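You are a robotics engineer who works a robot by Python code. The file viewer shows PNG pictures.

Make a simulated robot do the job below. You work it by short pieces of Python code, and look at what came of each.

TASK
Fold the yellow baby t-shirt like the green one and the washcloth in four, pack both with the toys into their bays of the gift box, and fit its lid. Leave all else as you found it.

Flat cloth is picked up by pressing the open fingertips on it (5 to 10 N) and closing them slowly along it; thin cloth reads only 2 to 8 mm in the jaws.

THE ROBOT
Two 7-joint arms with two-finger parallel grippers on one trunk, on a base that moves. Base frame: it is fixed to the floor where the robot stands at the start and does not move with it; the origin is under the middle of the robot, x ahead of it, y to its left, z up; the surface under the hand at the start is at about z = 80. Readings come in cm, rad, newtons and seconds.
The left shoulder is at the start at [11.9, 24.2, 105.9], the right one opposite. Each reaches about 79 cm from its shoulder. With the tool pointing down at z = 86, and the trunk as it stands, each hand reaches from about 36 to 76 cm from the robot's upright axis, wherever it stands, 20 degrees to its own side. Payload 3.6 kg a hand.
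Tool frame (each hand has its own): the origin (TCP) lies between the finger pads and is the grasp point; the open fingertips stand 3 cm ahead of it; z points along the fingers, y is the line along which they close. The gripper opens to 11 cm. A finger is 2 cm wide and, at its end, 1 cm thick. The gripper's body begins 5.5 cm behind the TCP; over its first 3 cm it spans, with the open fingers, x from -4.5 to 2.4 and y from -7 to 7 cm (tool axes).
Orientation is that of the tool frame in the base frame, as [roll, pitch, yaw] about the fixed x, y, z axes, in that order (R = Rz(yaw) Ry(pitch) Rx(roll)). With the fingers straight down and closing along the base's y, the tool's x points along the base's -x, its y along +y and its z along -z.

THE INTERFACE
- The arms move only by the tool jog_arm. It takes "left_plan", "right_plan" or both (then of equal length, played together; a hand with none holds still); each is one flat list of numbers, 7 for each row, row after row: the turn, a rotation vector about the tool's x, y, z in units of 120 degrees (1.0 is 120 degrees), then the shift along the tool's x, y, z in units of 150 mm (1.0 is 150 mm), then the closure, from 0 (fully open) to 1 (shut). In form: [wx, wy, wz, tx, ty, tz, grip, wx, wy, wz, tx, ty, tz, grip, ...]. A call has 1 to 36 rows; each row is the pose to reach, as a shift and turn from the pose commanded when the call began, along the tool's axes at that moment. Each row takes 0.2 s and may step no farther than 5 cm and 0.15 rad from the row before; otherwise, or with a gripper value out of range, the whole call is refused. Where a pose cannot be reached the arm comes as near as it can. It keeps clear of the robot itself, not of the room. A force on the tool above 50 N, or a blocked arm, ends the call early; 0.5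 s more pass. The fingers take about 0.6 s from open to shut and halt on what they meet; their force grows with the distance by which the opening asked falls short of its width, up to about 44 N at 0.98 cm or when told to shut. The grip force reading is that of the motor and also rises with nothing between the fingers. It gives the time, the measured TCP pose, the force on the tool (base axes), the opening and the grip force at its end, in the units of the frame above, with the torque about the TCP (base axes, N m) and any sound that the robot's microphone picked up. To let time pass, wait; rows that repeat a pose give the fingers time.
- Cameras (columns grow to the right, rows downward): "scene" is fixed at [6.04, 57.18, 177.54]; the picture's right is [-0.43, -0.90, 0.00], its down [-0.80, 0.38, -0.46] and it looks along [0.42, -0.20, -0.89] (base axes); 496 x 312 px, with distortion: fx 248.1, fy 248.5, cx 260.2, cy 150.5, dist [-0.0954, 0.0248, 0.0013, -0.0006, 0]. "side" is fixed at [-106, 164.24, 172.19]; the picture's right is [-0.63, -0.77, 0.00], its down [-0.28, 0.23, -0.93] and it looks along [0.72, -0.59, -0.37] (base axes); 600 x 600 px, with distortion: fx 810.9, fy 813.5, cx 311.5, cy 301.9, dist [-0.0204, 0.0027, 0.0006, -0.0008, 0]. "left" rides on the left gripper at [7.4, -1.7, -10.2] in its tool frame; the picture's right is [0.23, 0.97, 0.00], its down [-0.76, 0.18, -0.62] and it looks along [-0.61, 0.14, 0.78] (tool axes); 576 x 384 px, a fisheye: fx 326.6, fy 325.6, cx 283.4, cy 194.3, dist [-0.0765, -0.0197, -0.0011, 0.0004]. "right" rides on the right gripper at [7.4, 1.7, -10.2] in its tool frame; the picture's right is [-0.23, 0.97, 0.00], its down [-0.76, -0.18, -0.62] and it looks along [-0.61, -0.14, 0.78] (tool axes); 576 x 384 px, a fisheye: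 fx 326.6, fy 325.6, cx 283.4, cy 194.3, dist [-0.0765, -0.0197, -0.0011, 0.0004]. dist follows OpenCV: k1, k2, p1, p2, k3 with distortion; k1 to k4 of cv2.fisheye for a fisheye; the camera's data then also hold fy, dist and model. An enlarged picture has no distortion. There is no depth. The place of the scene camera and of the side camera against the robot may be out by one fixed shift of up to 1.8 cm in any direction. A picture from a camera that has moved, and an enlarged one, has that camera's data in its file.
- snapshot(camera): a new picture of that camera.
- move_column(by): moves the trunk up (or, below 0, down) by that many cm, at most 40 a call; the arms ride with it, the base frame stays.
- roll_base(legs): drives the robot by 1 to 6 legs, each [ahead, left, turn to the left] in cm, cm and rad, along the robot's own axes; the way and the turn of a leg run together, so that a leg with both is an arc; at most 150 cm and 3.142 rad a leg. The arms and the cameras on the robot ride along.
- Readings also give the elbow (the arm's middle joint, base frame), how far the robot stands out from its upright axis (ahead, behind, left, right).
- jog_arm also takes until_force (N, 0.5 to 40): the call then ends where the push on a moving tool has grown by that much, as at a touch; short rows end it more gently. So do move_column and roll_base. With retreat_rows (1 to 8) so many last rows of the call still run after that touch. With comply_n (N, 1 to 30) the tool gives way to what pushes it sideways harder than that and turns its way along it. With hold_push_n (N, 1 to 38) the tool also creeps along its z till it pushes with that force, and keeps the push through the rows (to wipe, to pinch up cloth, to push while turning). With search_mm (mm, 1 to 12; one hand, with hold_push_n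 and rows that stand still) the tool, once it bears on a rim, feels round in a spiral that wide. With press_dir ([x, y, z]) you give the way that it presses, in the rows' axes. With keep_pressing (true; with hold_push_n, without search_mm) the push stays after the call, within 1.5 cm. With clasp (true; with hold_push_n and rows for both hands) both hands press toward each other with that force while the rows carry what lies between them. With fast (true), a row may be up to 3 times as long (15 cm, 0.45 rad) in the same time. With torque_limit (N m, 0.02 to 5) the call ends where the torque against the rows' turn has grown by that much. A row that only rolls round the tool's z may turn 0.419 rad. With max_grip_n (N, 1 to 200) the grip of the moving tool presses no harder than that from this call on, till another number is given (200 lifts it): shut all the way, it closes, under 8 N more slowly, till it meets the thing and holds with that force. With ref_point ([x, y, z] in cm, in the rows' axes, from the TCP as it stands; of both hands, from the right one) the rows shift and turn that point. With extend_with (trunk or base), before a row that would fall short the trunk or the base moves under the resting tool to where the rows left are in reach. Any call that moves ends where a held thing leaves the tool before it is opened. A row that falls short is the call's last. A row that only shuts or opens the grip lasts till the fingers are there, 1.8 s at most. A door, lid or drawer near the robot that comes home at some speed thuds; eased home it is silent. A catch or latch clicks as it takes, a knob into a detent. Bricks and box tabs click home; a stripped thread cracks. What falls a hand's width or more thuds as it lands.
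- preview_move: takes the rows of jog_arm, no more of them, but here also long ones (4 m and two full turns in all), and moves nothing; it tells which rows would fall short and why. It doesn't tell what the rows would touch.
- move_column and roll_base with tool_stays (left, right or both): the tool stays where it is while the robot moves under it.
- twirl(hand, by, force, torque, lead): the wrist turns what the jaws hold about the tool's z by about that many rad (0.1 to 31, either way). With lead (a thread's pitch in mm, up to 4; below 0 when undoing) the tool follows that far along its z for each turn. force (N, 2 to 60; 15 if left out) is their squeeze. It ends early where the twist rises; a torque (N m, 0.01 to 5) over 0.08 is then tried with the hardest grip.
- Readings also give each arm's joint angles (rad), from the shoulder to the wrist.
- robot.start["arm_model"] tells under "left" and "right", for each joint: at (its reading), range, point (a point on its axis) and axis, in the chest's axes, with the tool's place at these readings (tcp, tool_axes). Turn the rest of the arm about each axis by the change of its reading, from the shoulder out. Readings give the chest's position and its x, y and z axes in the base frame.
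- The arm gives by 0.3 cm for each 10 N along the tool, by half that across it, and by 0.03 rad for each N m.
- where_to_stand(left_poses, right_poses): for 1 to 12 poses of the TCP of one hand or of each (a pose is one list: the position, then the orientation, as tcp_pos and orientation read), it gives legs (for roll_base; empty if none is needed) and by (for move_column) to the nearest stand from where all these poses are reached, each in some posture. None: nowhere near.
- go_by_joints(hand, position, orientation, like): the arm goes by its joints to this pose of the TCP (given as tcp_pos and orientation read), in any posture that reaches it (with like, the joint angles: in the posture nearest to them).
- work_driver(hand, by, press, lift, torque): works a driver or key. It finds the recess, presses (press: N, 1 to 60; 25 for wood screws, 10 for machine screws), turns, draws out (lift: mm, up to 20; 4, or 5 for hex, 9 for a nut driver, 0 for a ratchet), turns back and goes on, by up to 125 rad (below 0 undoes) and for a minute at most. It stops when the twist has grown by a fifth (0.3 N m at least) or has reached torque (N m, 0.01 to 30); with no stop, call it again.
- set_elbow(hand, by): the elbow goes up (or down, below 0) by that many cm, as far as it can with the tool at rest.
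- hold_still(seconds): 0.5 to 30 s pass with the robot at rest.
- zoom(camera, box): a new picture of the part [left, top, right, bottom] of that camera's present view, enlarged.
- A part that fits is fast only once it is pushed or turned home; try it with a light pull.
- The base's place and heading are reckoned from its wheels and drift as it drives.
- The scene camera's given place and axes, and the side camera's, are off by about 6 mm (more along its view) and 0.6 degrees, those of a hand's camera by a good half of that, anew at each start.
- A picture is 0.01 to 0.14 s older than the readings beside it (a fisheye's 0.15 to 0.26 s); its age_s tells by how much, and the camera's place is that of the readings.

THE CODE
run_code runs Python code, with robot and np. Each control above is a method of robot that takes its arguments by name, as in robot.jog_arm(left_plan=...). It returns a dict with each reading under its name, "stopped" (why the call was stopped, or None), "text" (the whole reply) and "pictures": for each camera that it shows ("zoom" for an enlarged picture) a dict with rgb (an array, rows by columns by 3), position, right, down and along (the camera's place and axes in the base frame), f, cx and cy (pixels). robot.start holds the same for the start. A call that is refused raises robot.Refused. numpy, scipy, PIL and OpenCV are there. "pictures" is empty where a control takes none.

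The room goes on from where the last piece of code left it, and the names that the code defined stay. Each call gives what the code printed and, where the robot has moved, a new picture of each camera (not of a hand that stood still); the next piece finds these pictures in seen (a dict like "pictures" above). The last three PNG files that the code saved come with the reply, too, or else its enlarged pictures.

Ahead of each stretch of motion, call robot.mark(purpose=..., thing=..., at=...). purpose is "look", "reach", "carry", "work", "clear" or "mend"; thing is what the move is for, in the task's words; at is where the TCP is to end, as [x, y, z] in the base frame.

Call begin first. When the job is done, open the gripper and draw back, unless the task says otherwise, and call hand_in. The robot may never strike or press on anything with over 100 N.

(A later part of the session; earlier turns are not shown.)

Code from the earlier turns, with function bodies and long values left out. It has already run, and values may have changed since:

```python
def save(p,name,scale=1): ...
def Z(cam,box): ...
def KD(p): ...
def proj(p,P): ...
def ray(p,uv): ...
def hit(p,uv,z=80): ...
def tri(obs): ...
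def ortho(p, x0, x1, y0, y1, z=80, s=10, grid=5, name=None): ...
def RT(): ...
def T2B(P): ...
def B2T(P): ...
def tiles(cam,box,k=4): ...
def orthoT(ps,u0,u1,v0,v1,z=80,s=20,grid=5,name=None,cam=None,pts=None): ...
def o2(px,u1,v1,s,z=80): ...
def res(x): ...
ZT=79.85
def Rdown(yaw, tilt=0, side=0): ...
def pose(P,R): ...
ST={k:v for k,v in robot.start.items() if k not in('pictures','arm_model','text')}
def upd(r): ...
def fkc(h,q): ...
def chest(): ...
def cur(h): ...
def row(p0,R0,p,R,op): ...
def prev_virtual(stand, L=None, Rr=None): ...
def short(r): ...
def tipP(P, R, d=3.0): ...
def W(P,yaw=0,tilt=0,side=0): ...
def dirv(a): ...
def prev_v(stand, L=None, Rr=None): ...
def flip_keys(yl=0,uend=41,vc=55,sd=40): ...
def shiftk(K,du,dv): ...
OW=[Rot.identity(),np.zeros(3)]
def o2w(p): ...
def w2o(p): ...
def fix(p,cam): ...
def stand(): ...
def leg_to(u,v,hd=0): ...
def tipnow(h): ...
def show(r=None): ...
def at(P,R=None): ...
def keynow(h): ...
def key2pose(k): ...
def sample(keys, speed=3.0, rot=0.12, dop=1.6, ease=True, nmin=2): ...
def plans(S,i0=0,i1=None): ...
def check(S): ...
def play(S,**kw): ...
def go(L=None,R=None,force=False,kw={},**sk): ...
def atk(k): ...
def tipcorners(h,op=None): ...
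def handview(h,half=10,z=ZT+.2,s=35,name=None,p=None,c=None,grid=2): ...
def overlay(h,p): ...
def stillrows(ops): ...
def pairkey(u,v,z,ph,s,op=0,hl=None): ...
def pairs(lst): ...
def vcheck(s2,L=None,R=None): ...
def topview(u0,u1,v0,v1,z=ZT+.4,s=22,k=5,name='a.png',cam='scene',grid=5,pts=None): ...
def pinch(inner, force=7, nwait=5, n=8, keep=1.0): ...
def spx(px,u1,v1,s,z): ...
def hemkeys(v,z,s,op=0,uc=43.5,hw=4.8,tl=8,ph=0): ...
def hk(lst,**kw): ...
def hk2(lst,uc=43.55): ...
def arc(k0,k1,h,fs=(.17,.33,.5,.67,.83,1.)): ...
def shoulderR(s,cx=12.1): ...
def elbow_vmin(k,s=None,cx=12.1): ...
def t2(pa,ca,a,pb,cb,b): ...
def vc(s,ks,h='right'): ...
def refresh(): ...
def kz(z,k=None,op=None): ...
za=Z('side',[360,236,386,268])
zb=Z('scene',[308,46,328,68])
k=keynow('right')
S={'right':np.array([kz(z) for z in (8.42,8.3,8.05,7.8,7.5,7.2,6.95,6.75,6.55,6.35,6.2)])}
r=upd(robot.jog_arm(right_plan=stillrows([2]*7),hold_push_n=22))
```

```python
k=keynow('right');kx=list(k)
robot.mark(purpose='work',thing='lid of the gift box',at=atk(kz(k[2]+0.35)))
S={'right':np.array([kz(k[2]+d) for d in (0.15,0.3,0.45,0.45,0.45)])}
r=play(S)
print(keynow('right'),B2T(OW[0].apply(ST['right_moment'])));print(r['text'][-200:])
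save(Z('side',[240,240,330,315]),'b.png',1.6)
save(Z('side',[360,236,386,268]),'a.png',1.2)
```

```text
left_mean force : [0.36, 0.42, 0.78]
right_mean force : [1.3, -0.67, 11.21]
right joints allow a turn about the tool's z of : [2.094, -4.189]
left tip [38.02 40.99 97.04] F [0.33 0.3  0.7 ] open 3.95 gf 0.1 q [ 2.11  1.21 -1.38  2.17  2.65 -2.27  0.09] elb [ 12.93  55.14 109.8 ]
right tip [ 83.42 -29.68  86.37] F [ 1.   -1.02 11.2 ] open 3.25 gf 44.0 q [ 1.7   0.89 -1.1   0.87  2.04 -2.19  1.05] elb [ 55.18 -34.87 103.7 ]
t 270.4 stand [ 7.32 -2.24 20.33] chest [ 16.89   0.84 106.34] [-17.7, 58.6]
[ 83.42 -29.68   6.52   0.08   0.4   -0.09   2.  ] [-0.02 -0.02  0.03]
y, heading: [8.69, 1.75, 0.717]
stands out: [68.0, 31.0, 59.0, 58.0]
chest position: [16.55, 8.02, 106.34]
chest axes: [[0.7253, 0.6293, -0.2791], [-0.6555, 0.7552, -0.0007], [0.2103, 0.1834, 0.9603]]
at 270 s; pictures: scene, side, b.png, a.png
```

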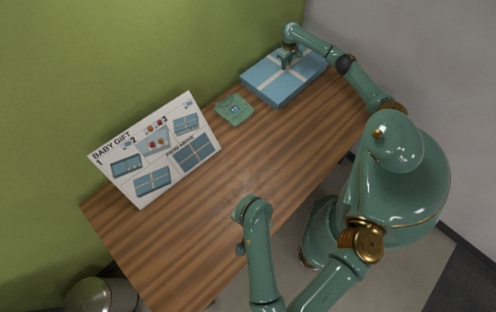

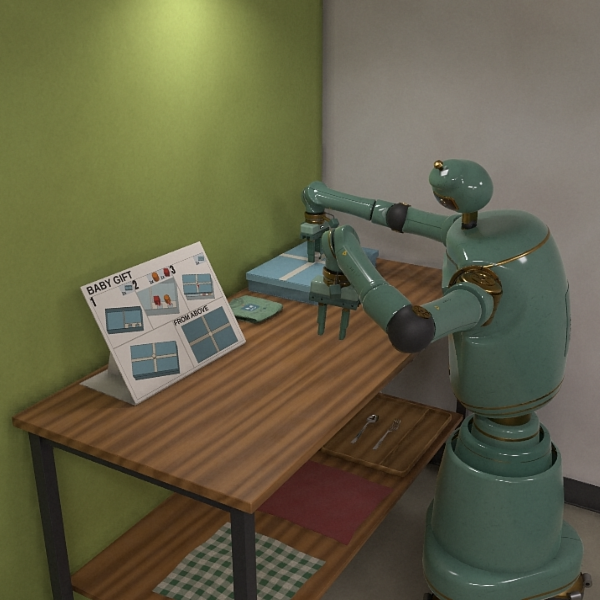

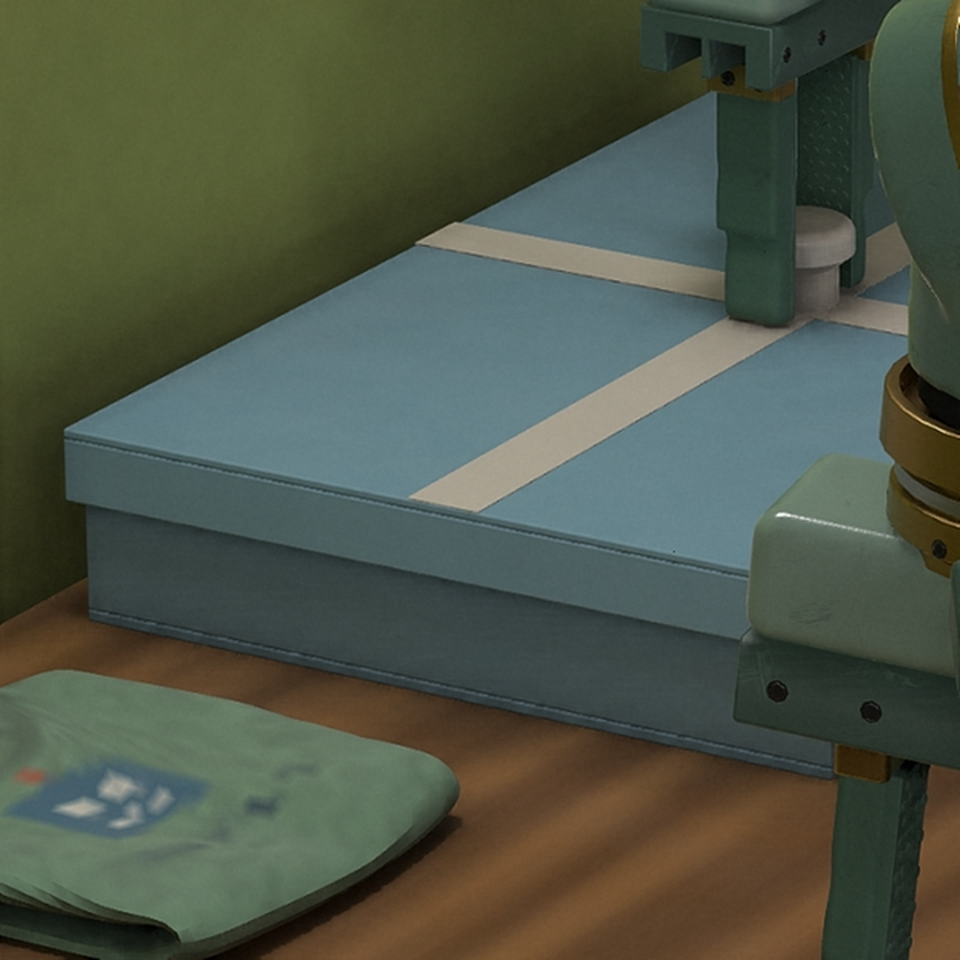

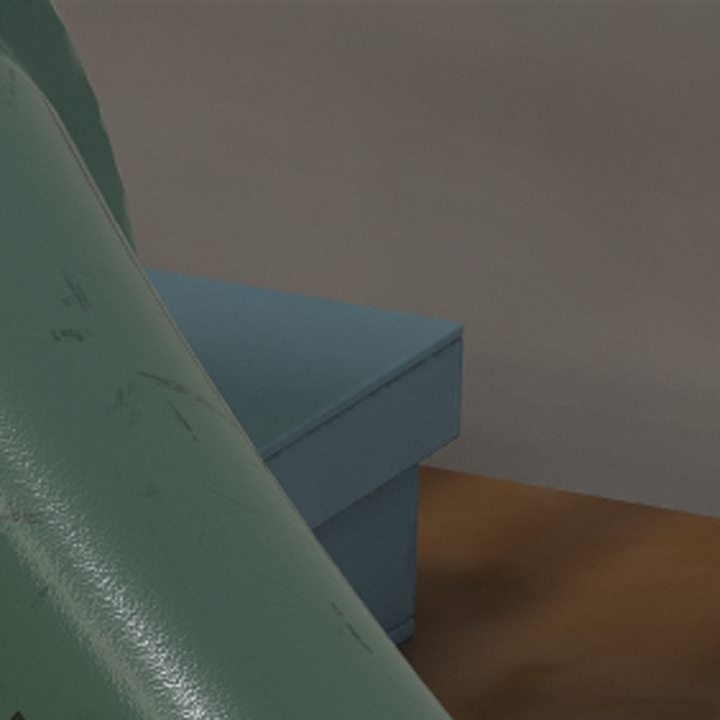

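```python
k=keynow('right');kx=list(k)
S={'right':np.array([kz(k[2]+d) for d in (0.3,0.55,0.75,0.9,0.9,0.9)])}
r=play(S)
print(keynow('right'),B2T(OW[0].apply(ST['right_moment'])));print(r['text'][-200:])
save(Z('side',[240,240,330,315]),'b.png',1.6)
save(Z('side',[360,236,386,268]),'a.png',1.2)
```

```text
left_mean force : [0.1, 0.42, 0.89]
right_mean force : [0.52, -0.25, -0.99]
right joints allow a turn about the tool's z of : [2.094, -4.189]
left tip [38.11 40.95 97.04] F [0.27 0.43 0.9 ] open 3.95 gf 0.1 q [ 2.11  1.21 -1.38  2.17  2.65 -2.27  0.09] elb [ 12.93  55.14 109.8 ]
right tip [ 83.37 -29.67  86.7 ] F [ 0.9  -0.45 -1.1 ] open 3.25 gf 43.9 q [ 1.71  0.89 -1.1   0.86  2.05 -2.21  1.06] elb [ 55.25 -34.9  103.89]
t 271.7 stand [ 7.32 -2.24 20.33] chest [ 17.02   0.81 106.33] [-17.7, 58.6]
[ 83.37 -29.67   6.85  -0.03  -0.    -0.09   2.  ] [ 0.02  0.05 -0.01]
ot x, y, heading: [8.69, 1.75, 0.717]
stands out: [68.0, 31.0, 59.0, 58.0]
chest position: [16.68, 8.04, 106.33]
chest axes: [[0.725, 0.6292, -0.28], [-0.6554, 0.7553, 0.0001], [0.2116, 0.1834, 0.96]]
at 272 s; pictures: scene, right, side, b.png, a.png
```

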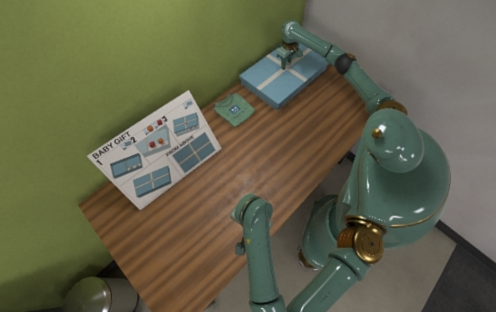

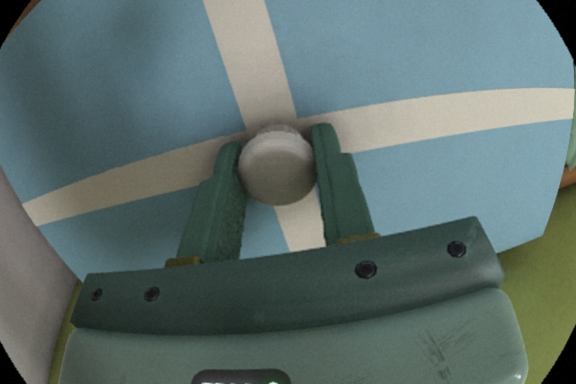

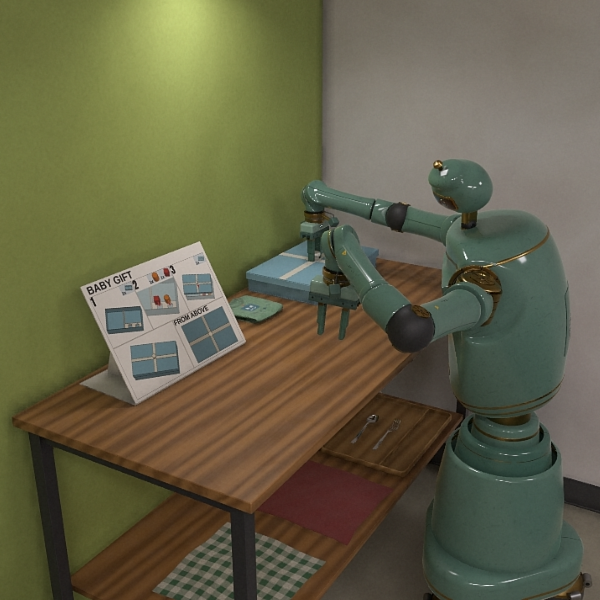

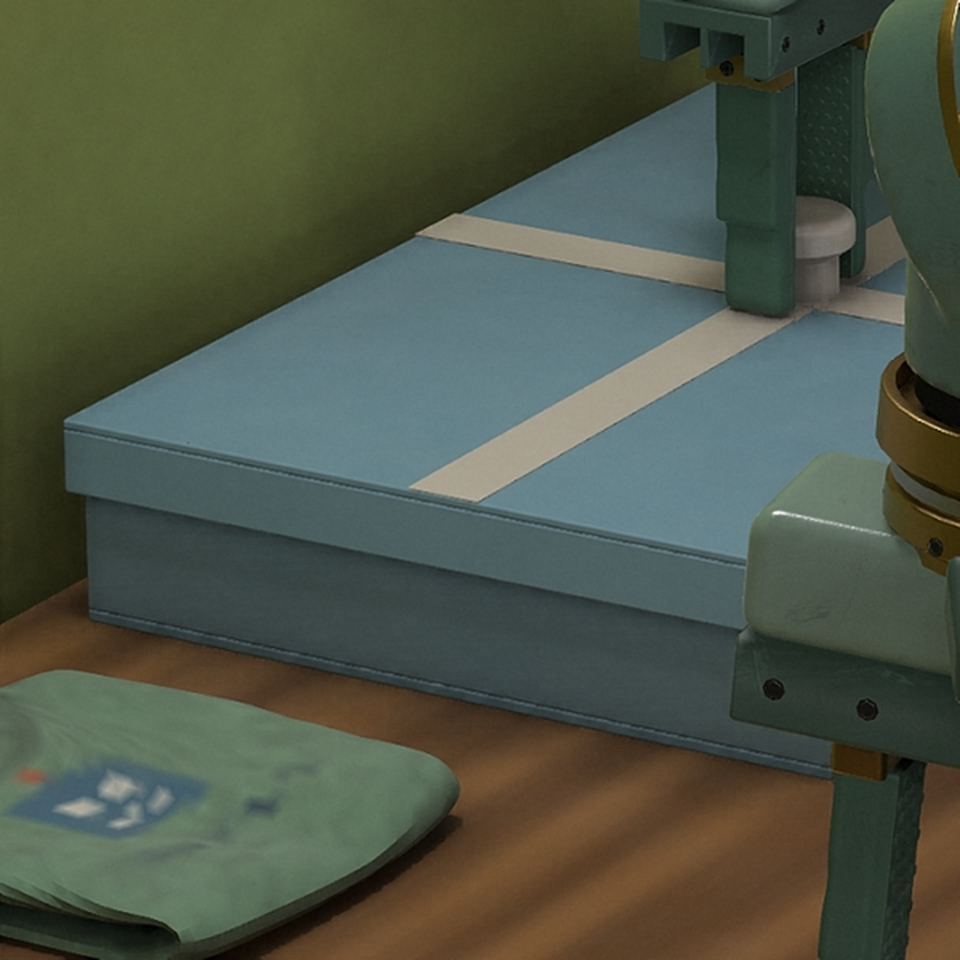

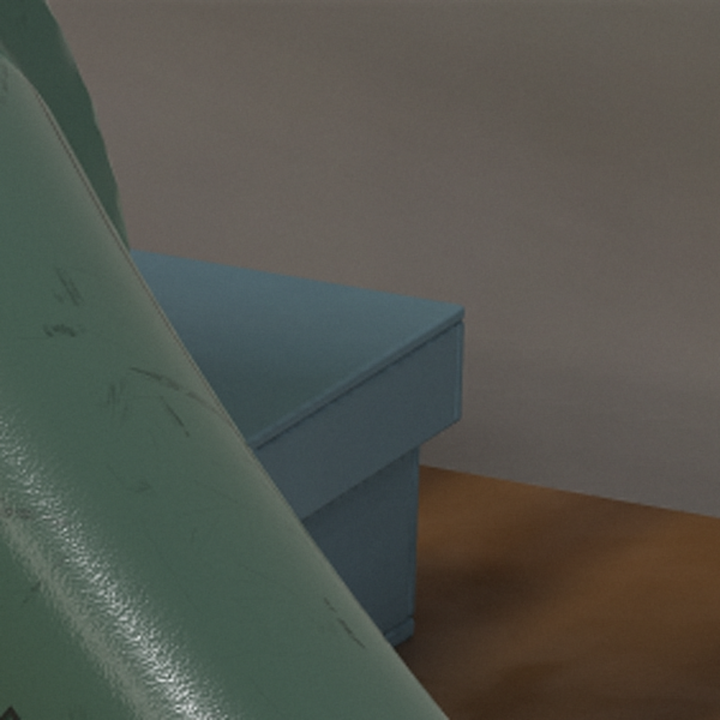

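```python
k=keynow('right');kx=[83.42,-29.72,0,k[3],k[4],k[5],2]
robot.mark(purpose='work',thing='lid of the gift box',at=atk(kz(6.5)))
S={'right':np.array([kz(z) for z in (7.4,8.1,8.6,8.75,8.5,8.15,7.75,7.35,7.0,6.7,6.45,6.25,6.1)])}
r=play(S,until_force=6)
k=keynow('right');print(k,B2T(OW[0].apply(ST['right_moment'])))
if k[2]<6.8:
    r=upd(robot.jog_arm(right_plan=stillrows([2]*10),hold_push_n=36));show(r)
    print(keynow('right'),B2T(OW[0].apply(ST['right_moment'])));print(r['text'][-200:])
save(Z('side',[240,240,330,315]),'b.png',1.6)
save(Z('side',[360,236,386,268]),'a.png',1.2)
```

```text
STOPPED: stopped in row 13 (right hand): the force on the tool changed by as much as was asked; the commanded pose now lies on the row's line, as far along as the tool got
right joints allow a turn about the tool's z of : [2.094, -4.189]
stopped in row 13 (right hand) : the force on the tool changed by as much as was asked; the commanded pose now lies on the row's line, as far along as the tool got
left tip [38.09 40.96 97.01] F [ 0.3  -0.33  0.6 ] open 3.95 gf 0.0 q [ 2.11  1.21 -1.38  2.17  2.65 -2.27  0.09] elb [ 12.91  55.15 109.7 ]
right tip [ 83.48 -29.75  86.41] F [-0.25 -0.65  0.4 ] open 3.25 gf 43.7 q [ 1.7   0.88 -1.1   0.85  2.04 -2.2   1.05] elb [ 55.33 -34.7  103.7 ]
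t 274.9 stand [ 7.32 -2.24 20.33] chest [ 17.01   0.81 106.33] [-17.7, 58.6]
[ 83.48 -29.75   6.56   0.03  -0.    -0.09   2.  ] [ 0.06  0.11 -0.01]
left_mean force : [0.22, 0.27, 0.64]
right_mean force : [5.6, -1.21, 28.4]
right joints allow a turn about the tool's z of : [2.094, -4.014]
left tip [37.85 41.05 97.04] F [0.26 0.12 0.7 ] open 3.95 gf 0.1 q [ 2.1   1.21 -1.38  2.17  2.65 -2.27  0.09] elb [ 12.91  55.15 109.7 ]
right tip [ 83.48 -29.72  86.32] F [ 4.6  -3.67 33.7 ] open 3.25 gf 43.6 q [ 1.69  0.88 -1.09  0.85  2.02 -2.18  1.03] elb [ 55.21 -34.78 103.59]
t 277.1 stand [ 7.32 -2.24 20.33] chest [ 16.71   0.89 106.35] [-17.7, 58.6]
[ 83.48 -29.72   6.47   0.08   0.69  -0.21   2.  ] [-0.04  0.    0.01]
 y, heading: [8.69, 1.75, 0.717]
stands out: [67.0, 31.0, 59.0, 58.0]
chest position: [16.36, 8.01, 106.35]
chest axes: [[0.726, 0.6293, -0.2774], [-0.6554, 0.7553, -0.0019], [0.2083, 0.1831, 0.9608]]
at 277 s; pictures: scene, right, side, b.png, a.png
```

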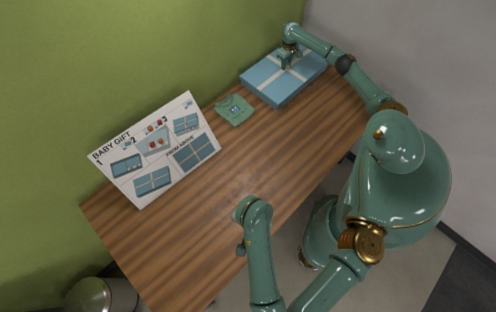

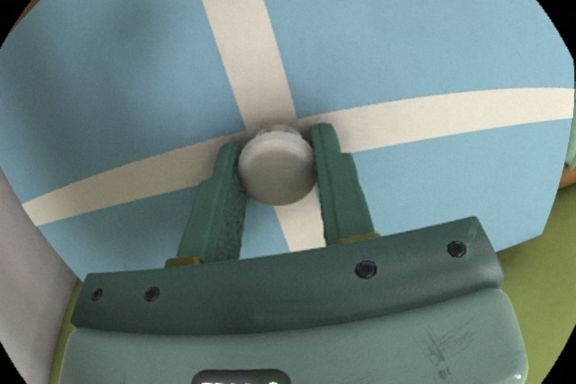

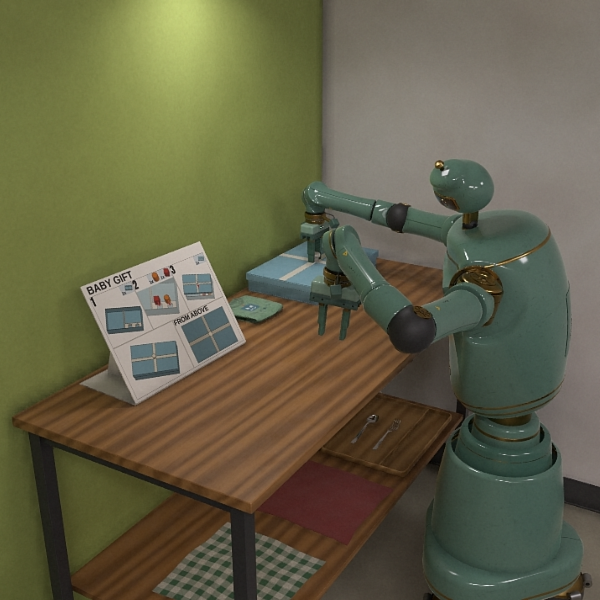

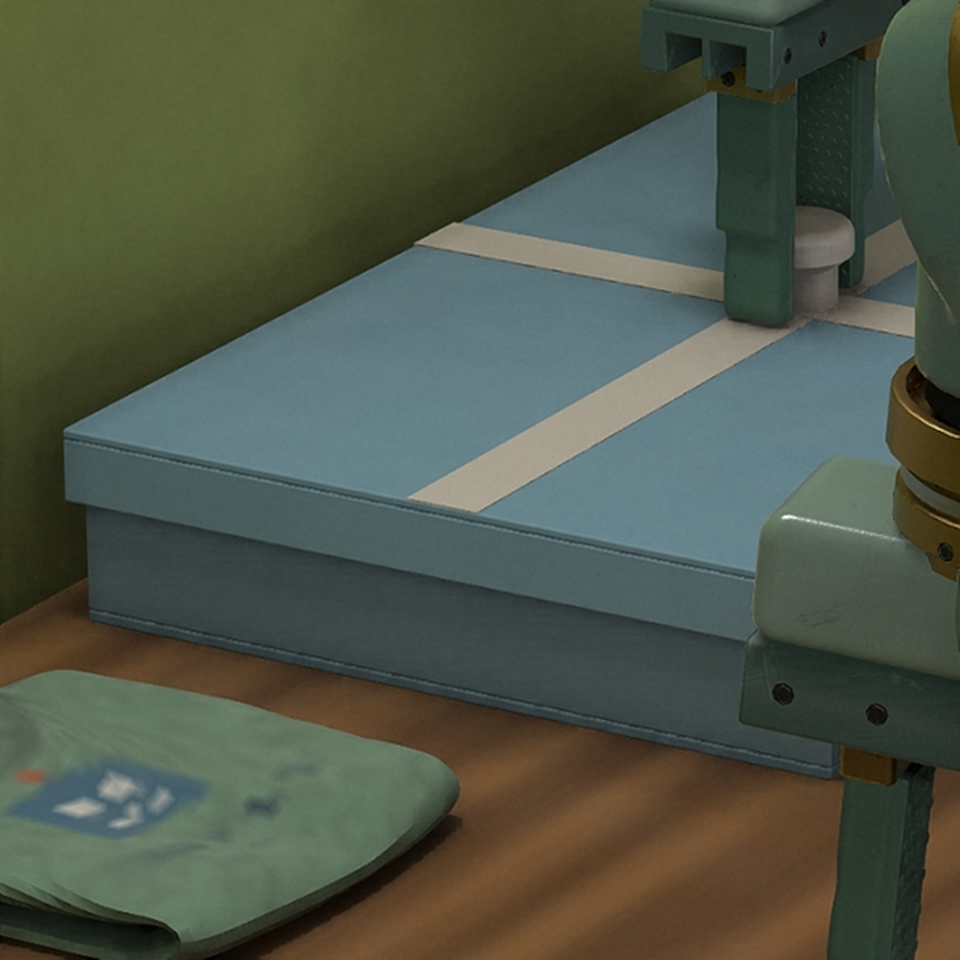

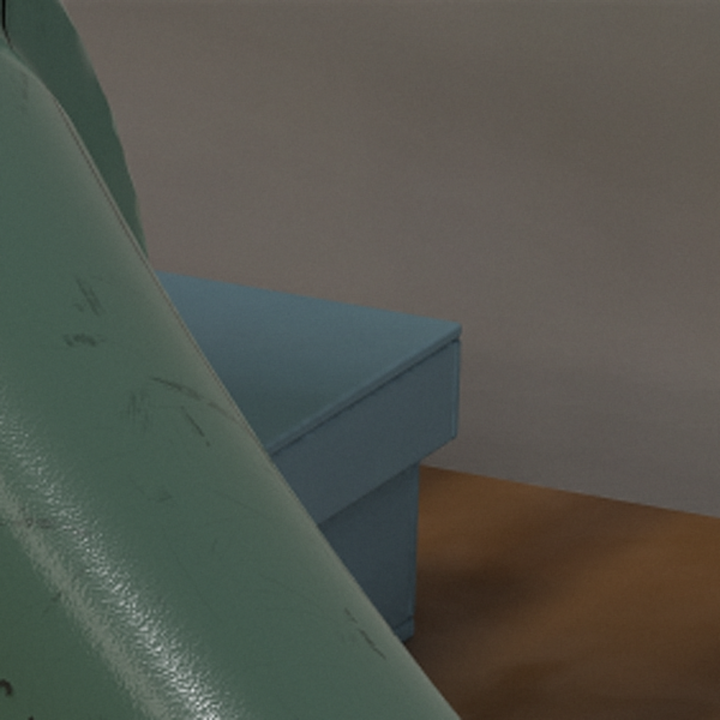

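```python
k=keynow('right');kx=list(k)
S={'right':np.array([kz(k[2]+d) for d in (0.5,1.0,1.4,1.7,1.88,1.88,1.88)])}
r=play(S)
print(keynow('right'),B2T(OW[0].apply(ST['right_moment'])));print(r['text'][-200:])
save(Z('side',[240,240,330,315]),'b.png',1.6)
```

```text
left_mean force : [-0.27, 0.14, 0.65]
right_mean force : [0.2, -0.52, -1.21]
right joints allow a turn about the tool's z of : [2.094, -4.189]
left tip [38.11 40.95 97.08] F [-0.15  0.16  0.7 ] open 3.95 gf 0.1 q [ 2.11  1.21 -1.38  2.17  2.65 -2.27  0.09] elb [ 12.91  55.15 109.8 ]
right tip [ 83.44 -29.72  86.48] F [ 0.2  -0.61 -1.3 ] open 3.25 gf 43.6 q [ 1.7   0.88 -1.09  0.86  2.04 -2.21  1.06] elb [ 55.29 -34.81 103.7 ]
t 278.8 stand [ 7.32 -2.24 20.33] chest [ 17.02   0.81 106.33] [-17.7, 58.6]
[ 83.44 -29.72   6.63   0.03  -0.    -0.09   2.  ] [0.07 0.04 0.  ]
ot x, y, heading: [8.69, 1.75, 0.717]
stands out: [68.0, 31.0, 59.0, 58.0]
chest position: [16.68, 8.04, 106.33]
chest axes: [[0.725, 0.6293, -0.28], [-0.6554, 0.7552, 0.0001], [0.2116, 0.1834, 0.96]]
at 279 s; pictures: scene, side, b.png
```

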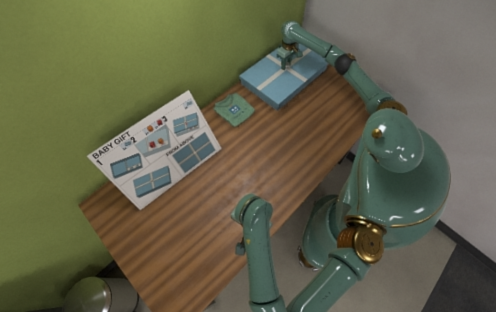

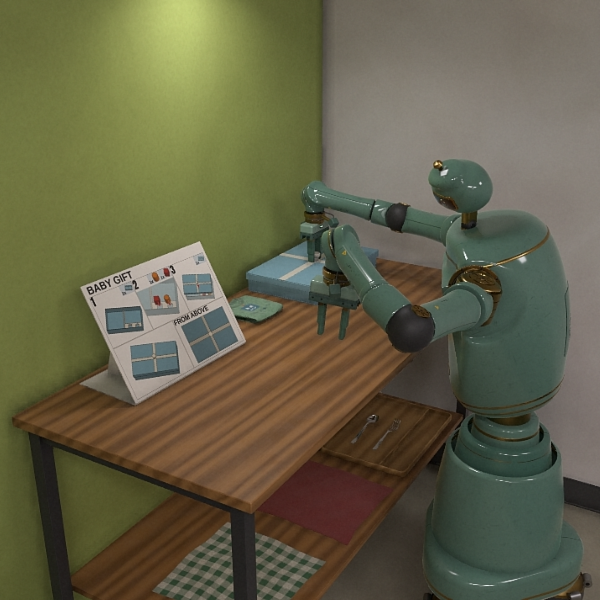

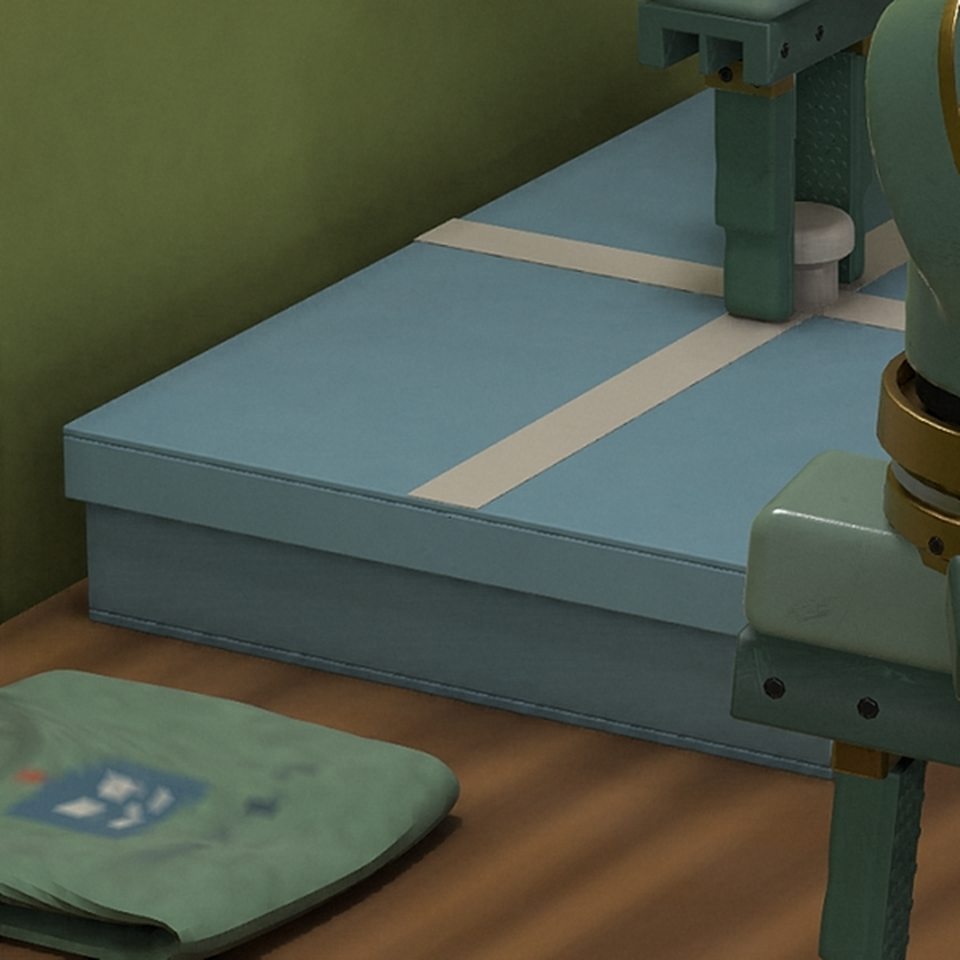

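```python
k=keynow('right');kx=list(k)
robot.mark(purpose='work',thing='lid of the gift box',at=atk(kz(6.5)))
r=play({'right':np.array([kz(k[2]+d) for d in (-0.25,-0.55,-0.8,-0.8,-0.25)])})
k=keynow('right');kx=list(k);print(k)
kend=[72,-28.5,19,3,0,0,7]
robot.mark(purpose='clear',thing='lid of the gift box',at=atk(kend))
r=play({'right':np.array([kz(k[2]+0.05,op=3.8),kz(k[2]+0.2,op=5.0),kz(k[2]+0.8,op=5.8),kz(k[2]+2.2,op=6.2),kz(k[2]+4.2,op=6.5)])})
go(R=[[81.5,-29.5,14.2,0,0,0,6.8],kend],speed=3)
```

```text
right joints allow a turn about the tool's z of : [2.094, -4.189]
left tip [38.07 40.97 97.03] F [-0.16 -0.15  0.6 ] open 3.95 gf 0.0 q [ 2.11  1.21 -1.38  2.17  2.65 -2.27  0.09] elb [ 12.93  55.14 109.7 ]
right tip [ 83.49 -29.71  86.4 ] F [-0.56  0.21  3.5 ] open 3.25 gf 44.2 q [ 1.7   0.88 -1.09  0.86  2.04 -2.2   1.05] elb [ 55.2  -34.76 103.7 ]
t 279.9 stand [ 7.32 -2.24 20.33] chest [ 16.98   0.83 106.32] [-17.7, 58.6]
[ 83.49 -29.71   6.55   0.08   0.23  -0.21   2.  ]
right joints allow a turn about the tool's z of : [1.92, -4.363]
left tip [38.11 40.96 97.04] F [ 0.09 -0.04  0.4 ] open 3.95 gf 0.1 q [ 2.11  1.21 -1.38  2.17  2.65 -2.27  0.09] elb [ 12.93  55.14 109.7 ]
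right tip [ 83.5  -29.65  90.42] F [ 0.14 -0.48  0.  ] open 6.52 gf 0.0 q [ 1.79  0.86 -1.1   0.82  2.11 -2.33  1.12] elb [ 55.64 -34.2  105.69]
t 282.1 stand [ 7.32 -2.24 20.33] chest [ 17.01   0.81 106.33] [-17.6, 58.7]
rows 7 | every row is in reach
right joints allow a turn about the tool's z of : [1.571, -4.887]
left tip [38.09 40.96 97.05] F [0.24 0.34 0.9 ] open 3.95 gf 0.1 q [ 2.11  1.21 -1.38  2.17  2.65 -2.27  0.09] elb [ 12.93  55.14 109.7 ]
right tip [ 71.95 -28.48  98.84] F [ 0.27 -0.42  0.3 ] open 6.83 gf 0.1 q [ 2.17  1.2  -1.5   1.51  2.66 -2.51  1.62] elb [ 49.19 -43.07 110.29]
t 283.9 stand [ 7.32 -2.24 20.33] chest [ 16.99   0.82 106.32] [-17.6, 58.7]
at 284 s; pictures: scene, right, side
```

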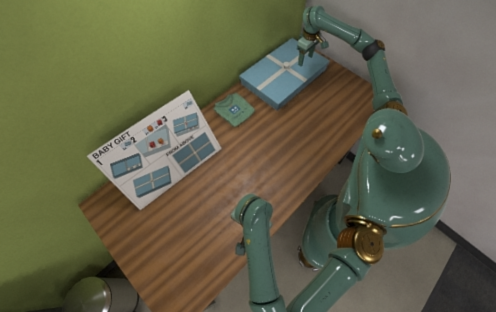

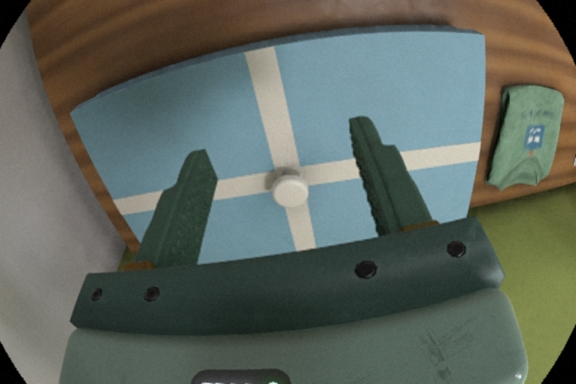

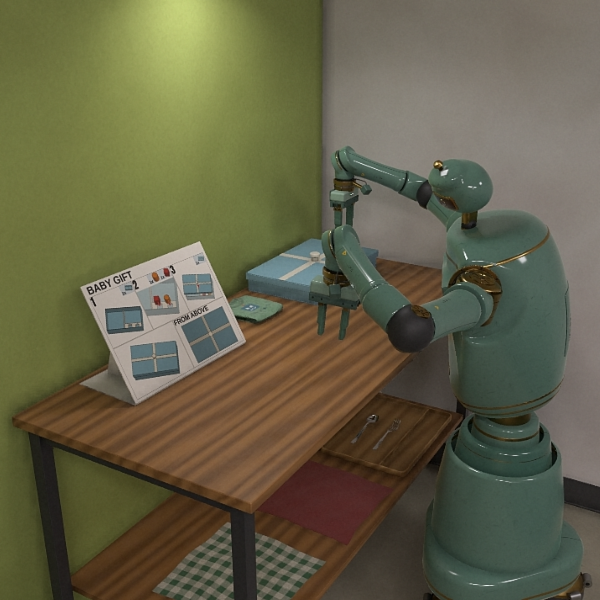

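```python
save(Z('side',[240,240,330,315]),'a.png',1.6)
save(Z('side',[360,236,386,268]),'b.png',1.2)
now=robot.snapshot(camera='scene')['pictures']['scene']['rgb'];st=robot.start['pictures']['scene']['rgb']
save(np.vstack([st,now]),'c.png',1.8)
```

```text
at 284 s; pictures: a.png, b.png, c.png
```

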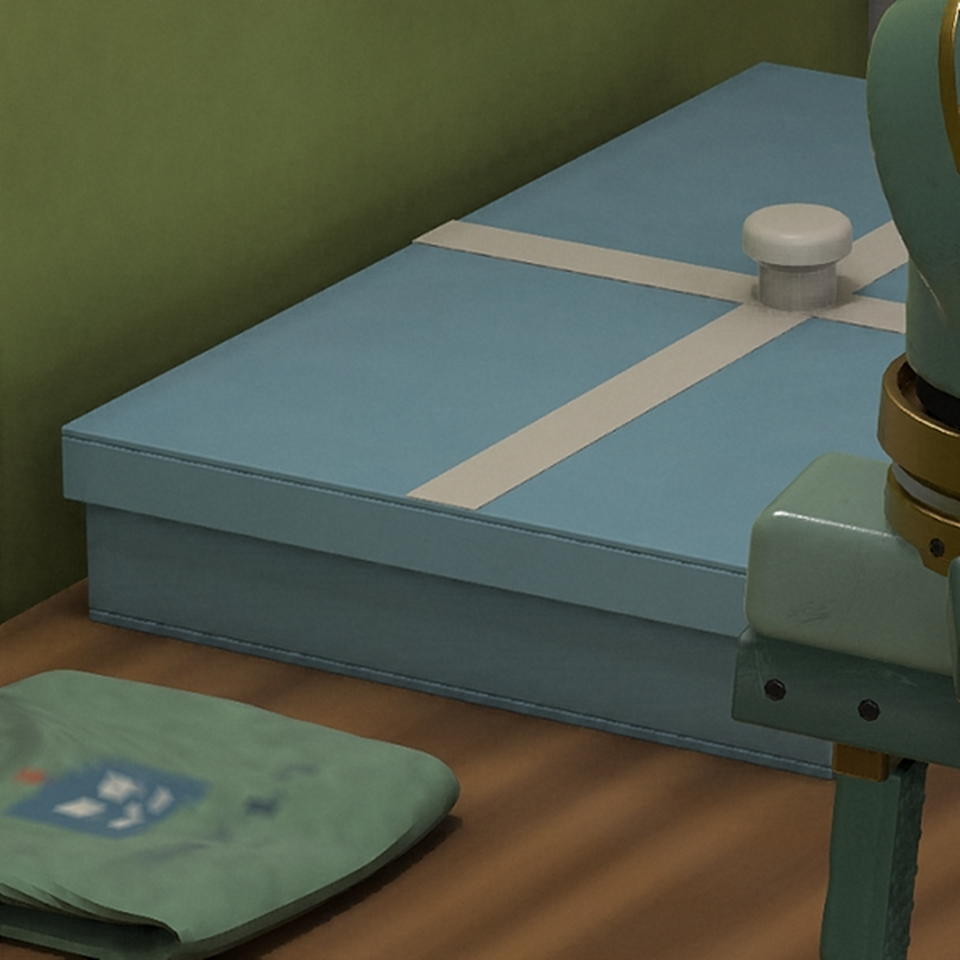

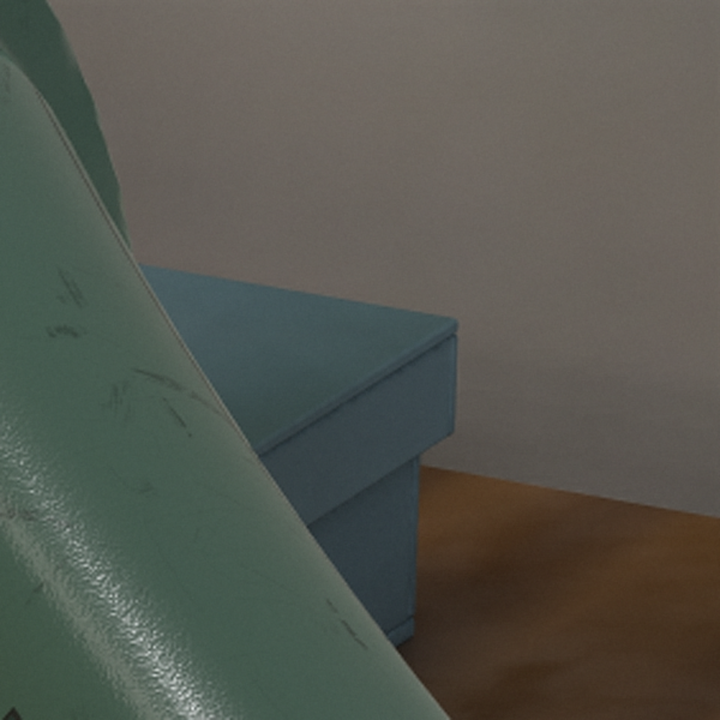

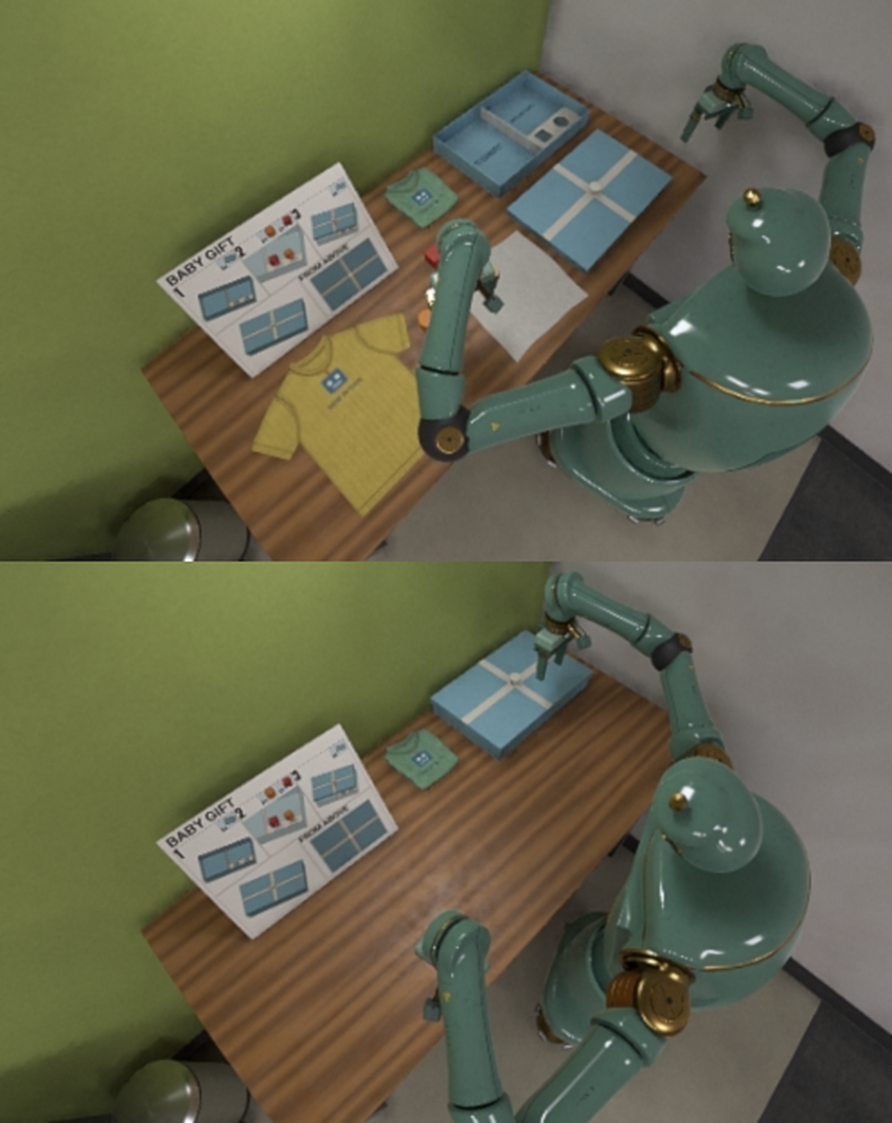

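Request:
hand_in()

```text
Handed in.
```

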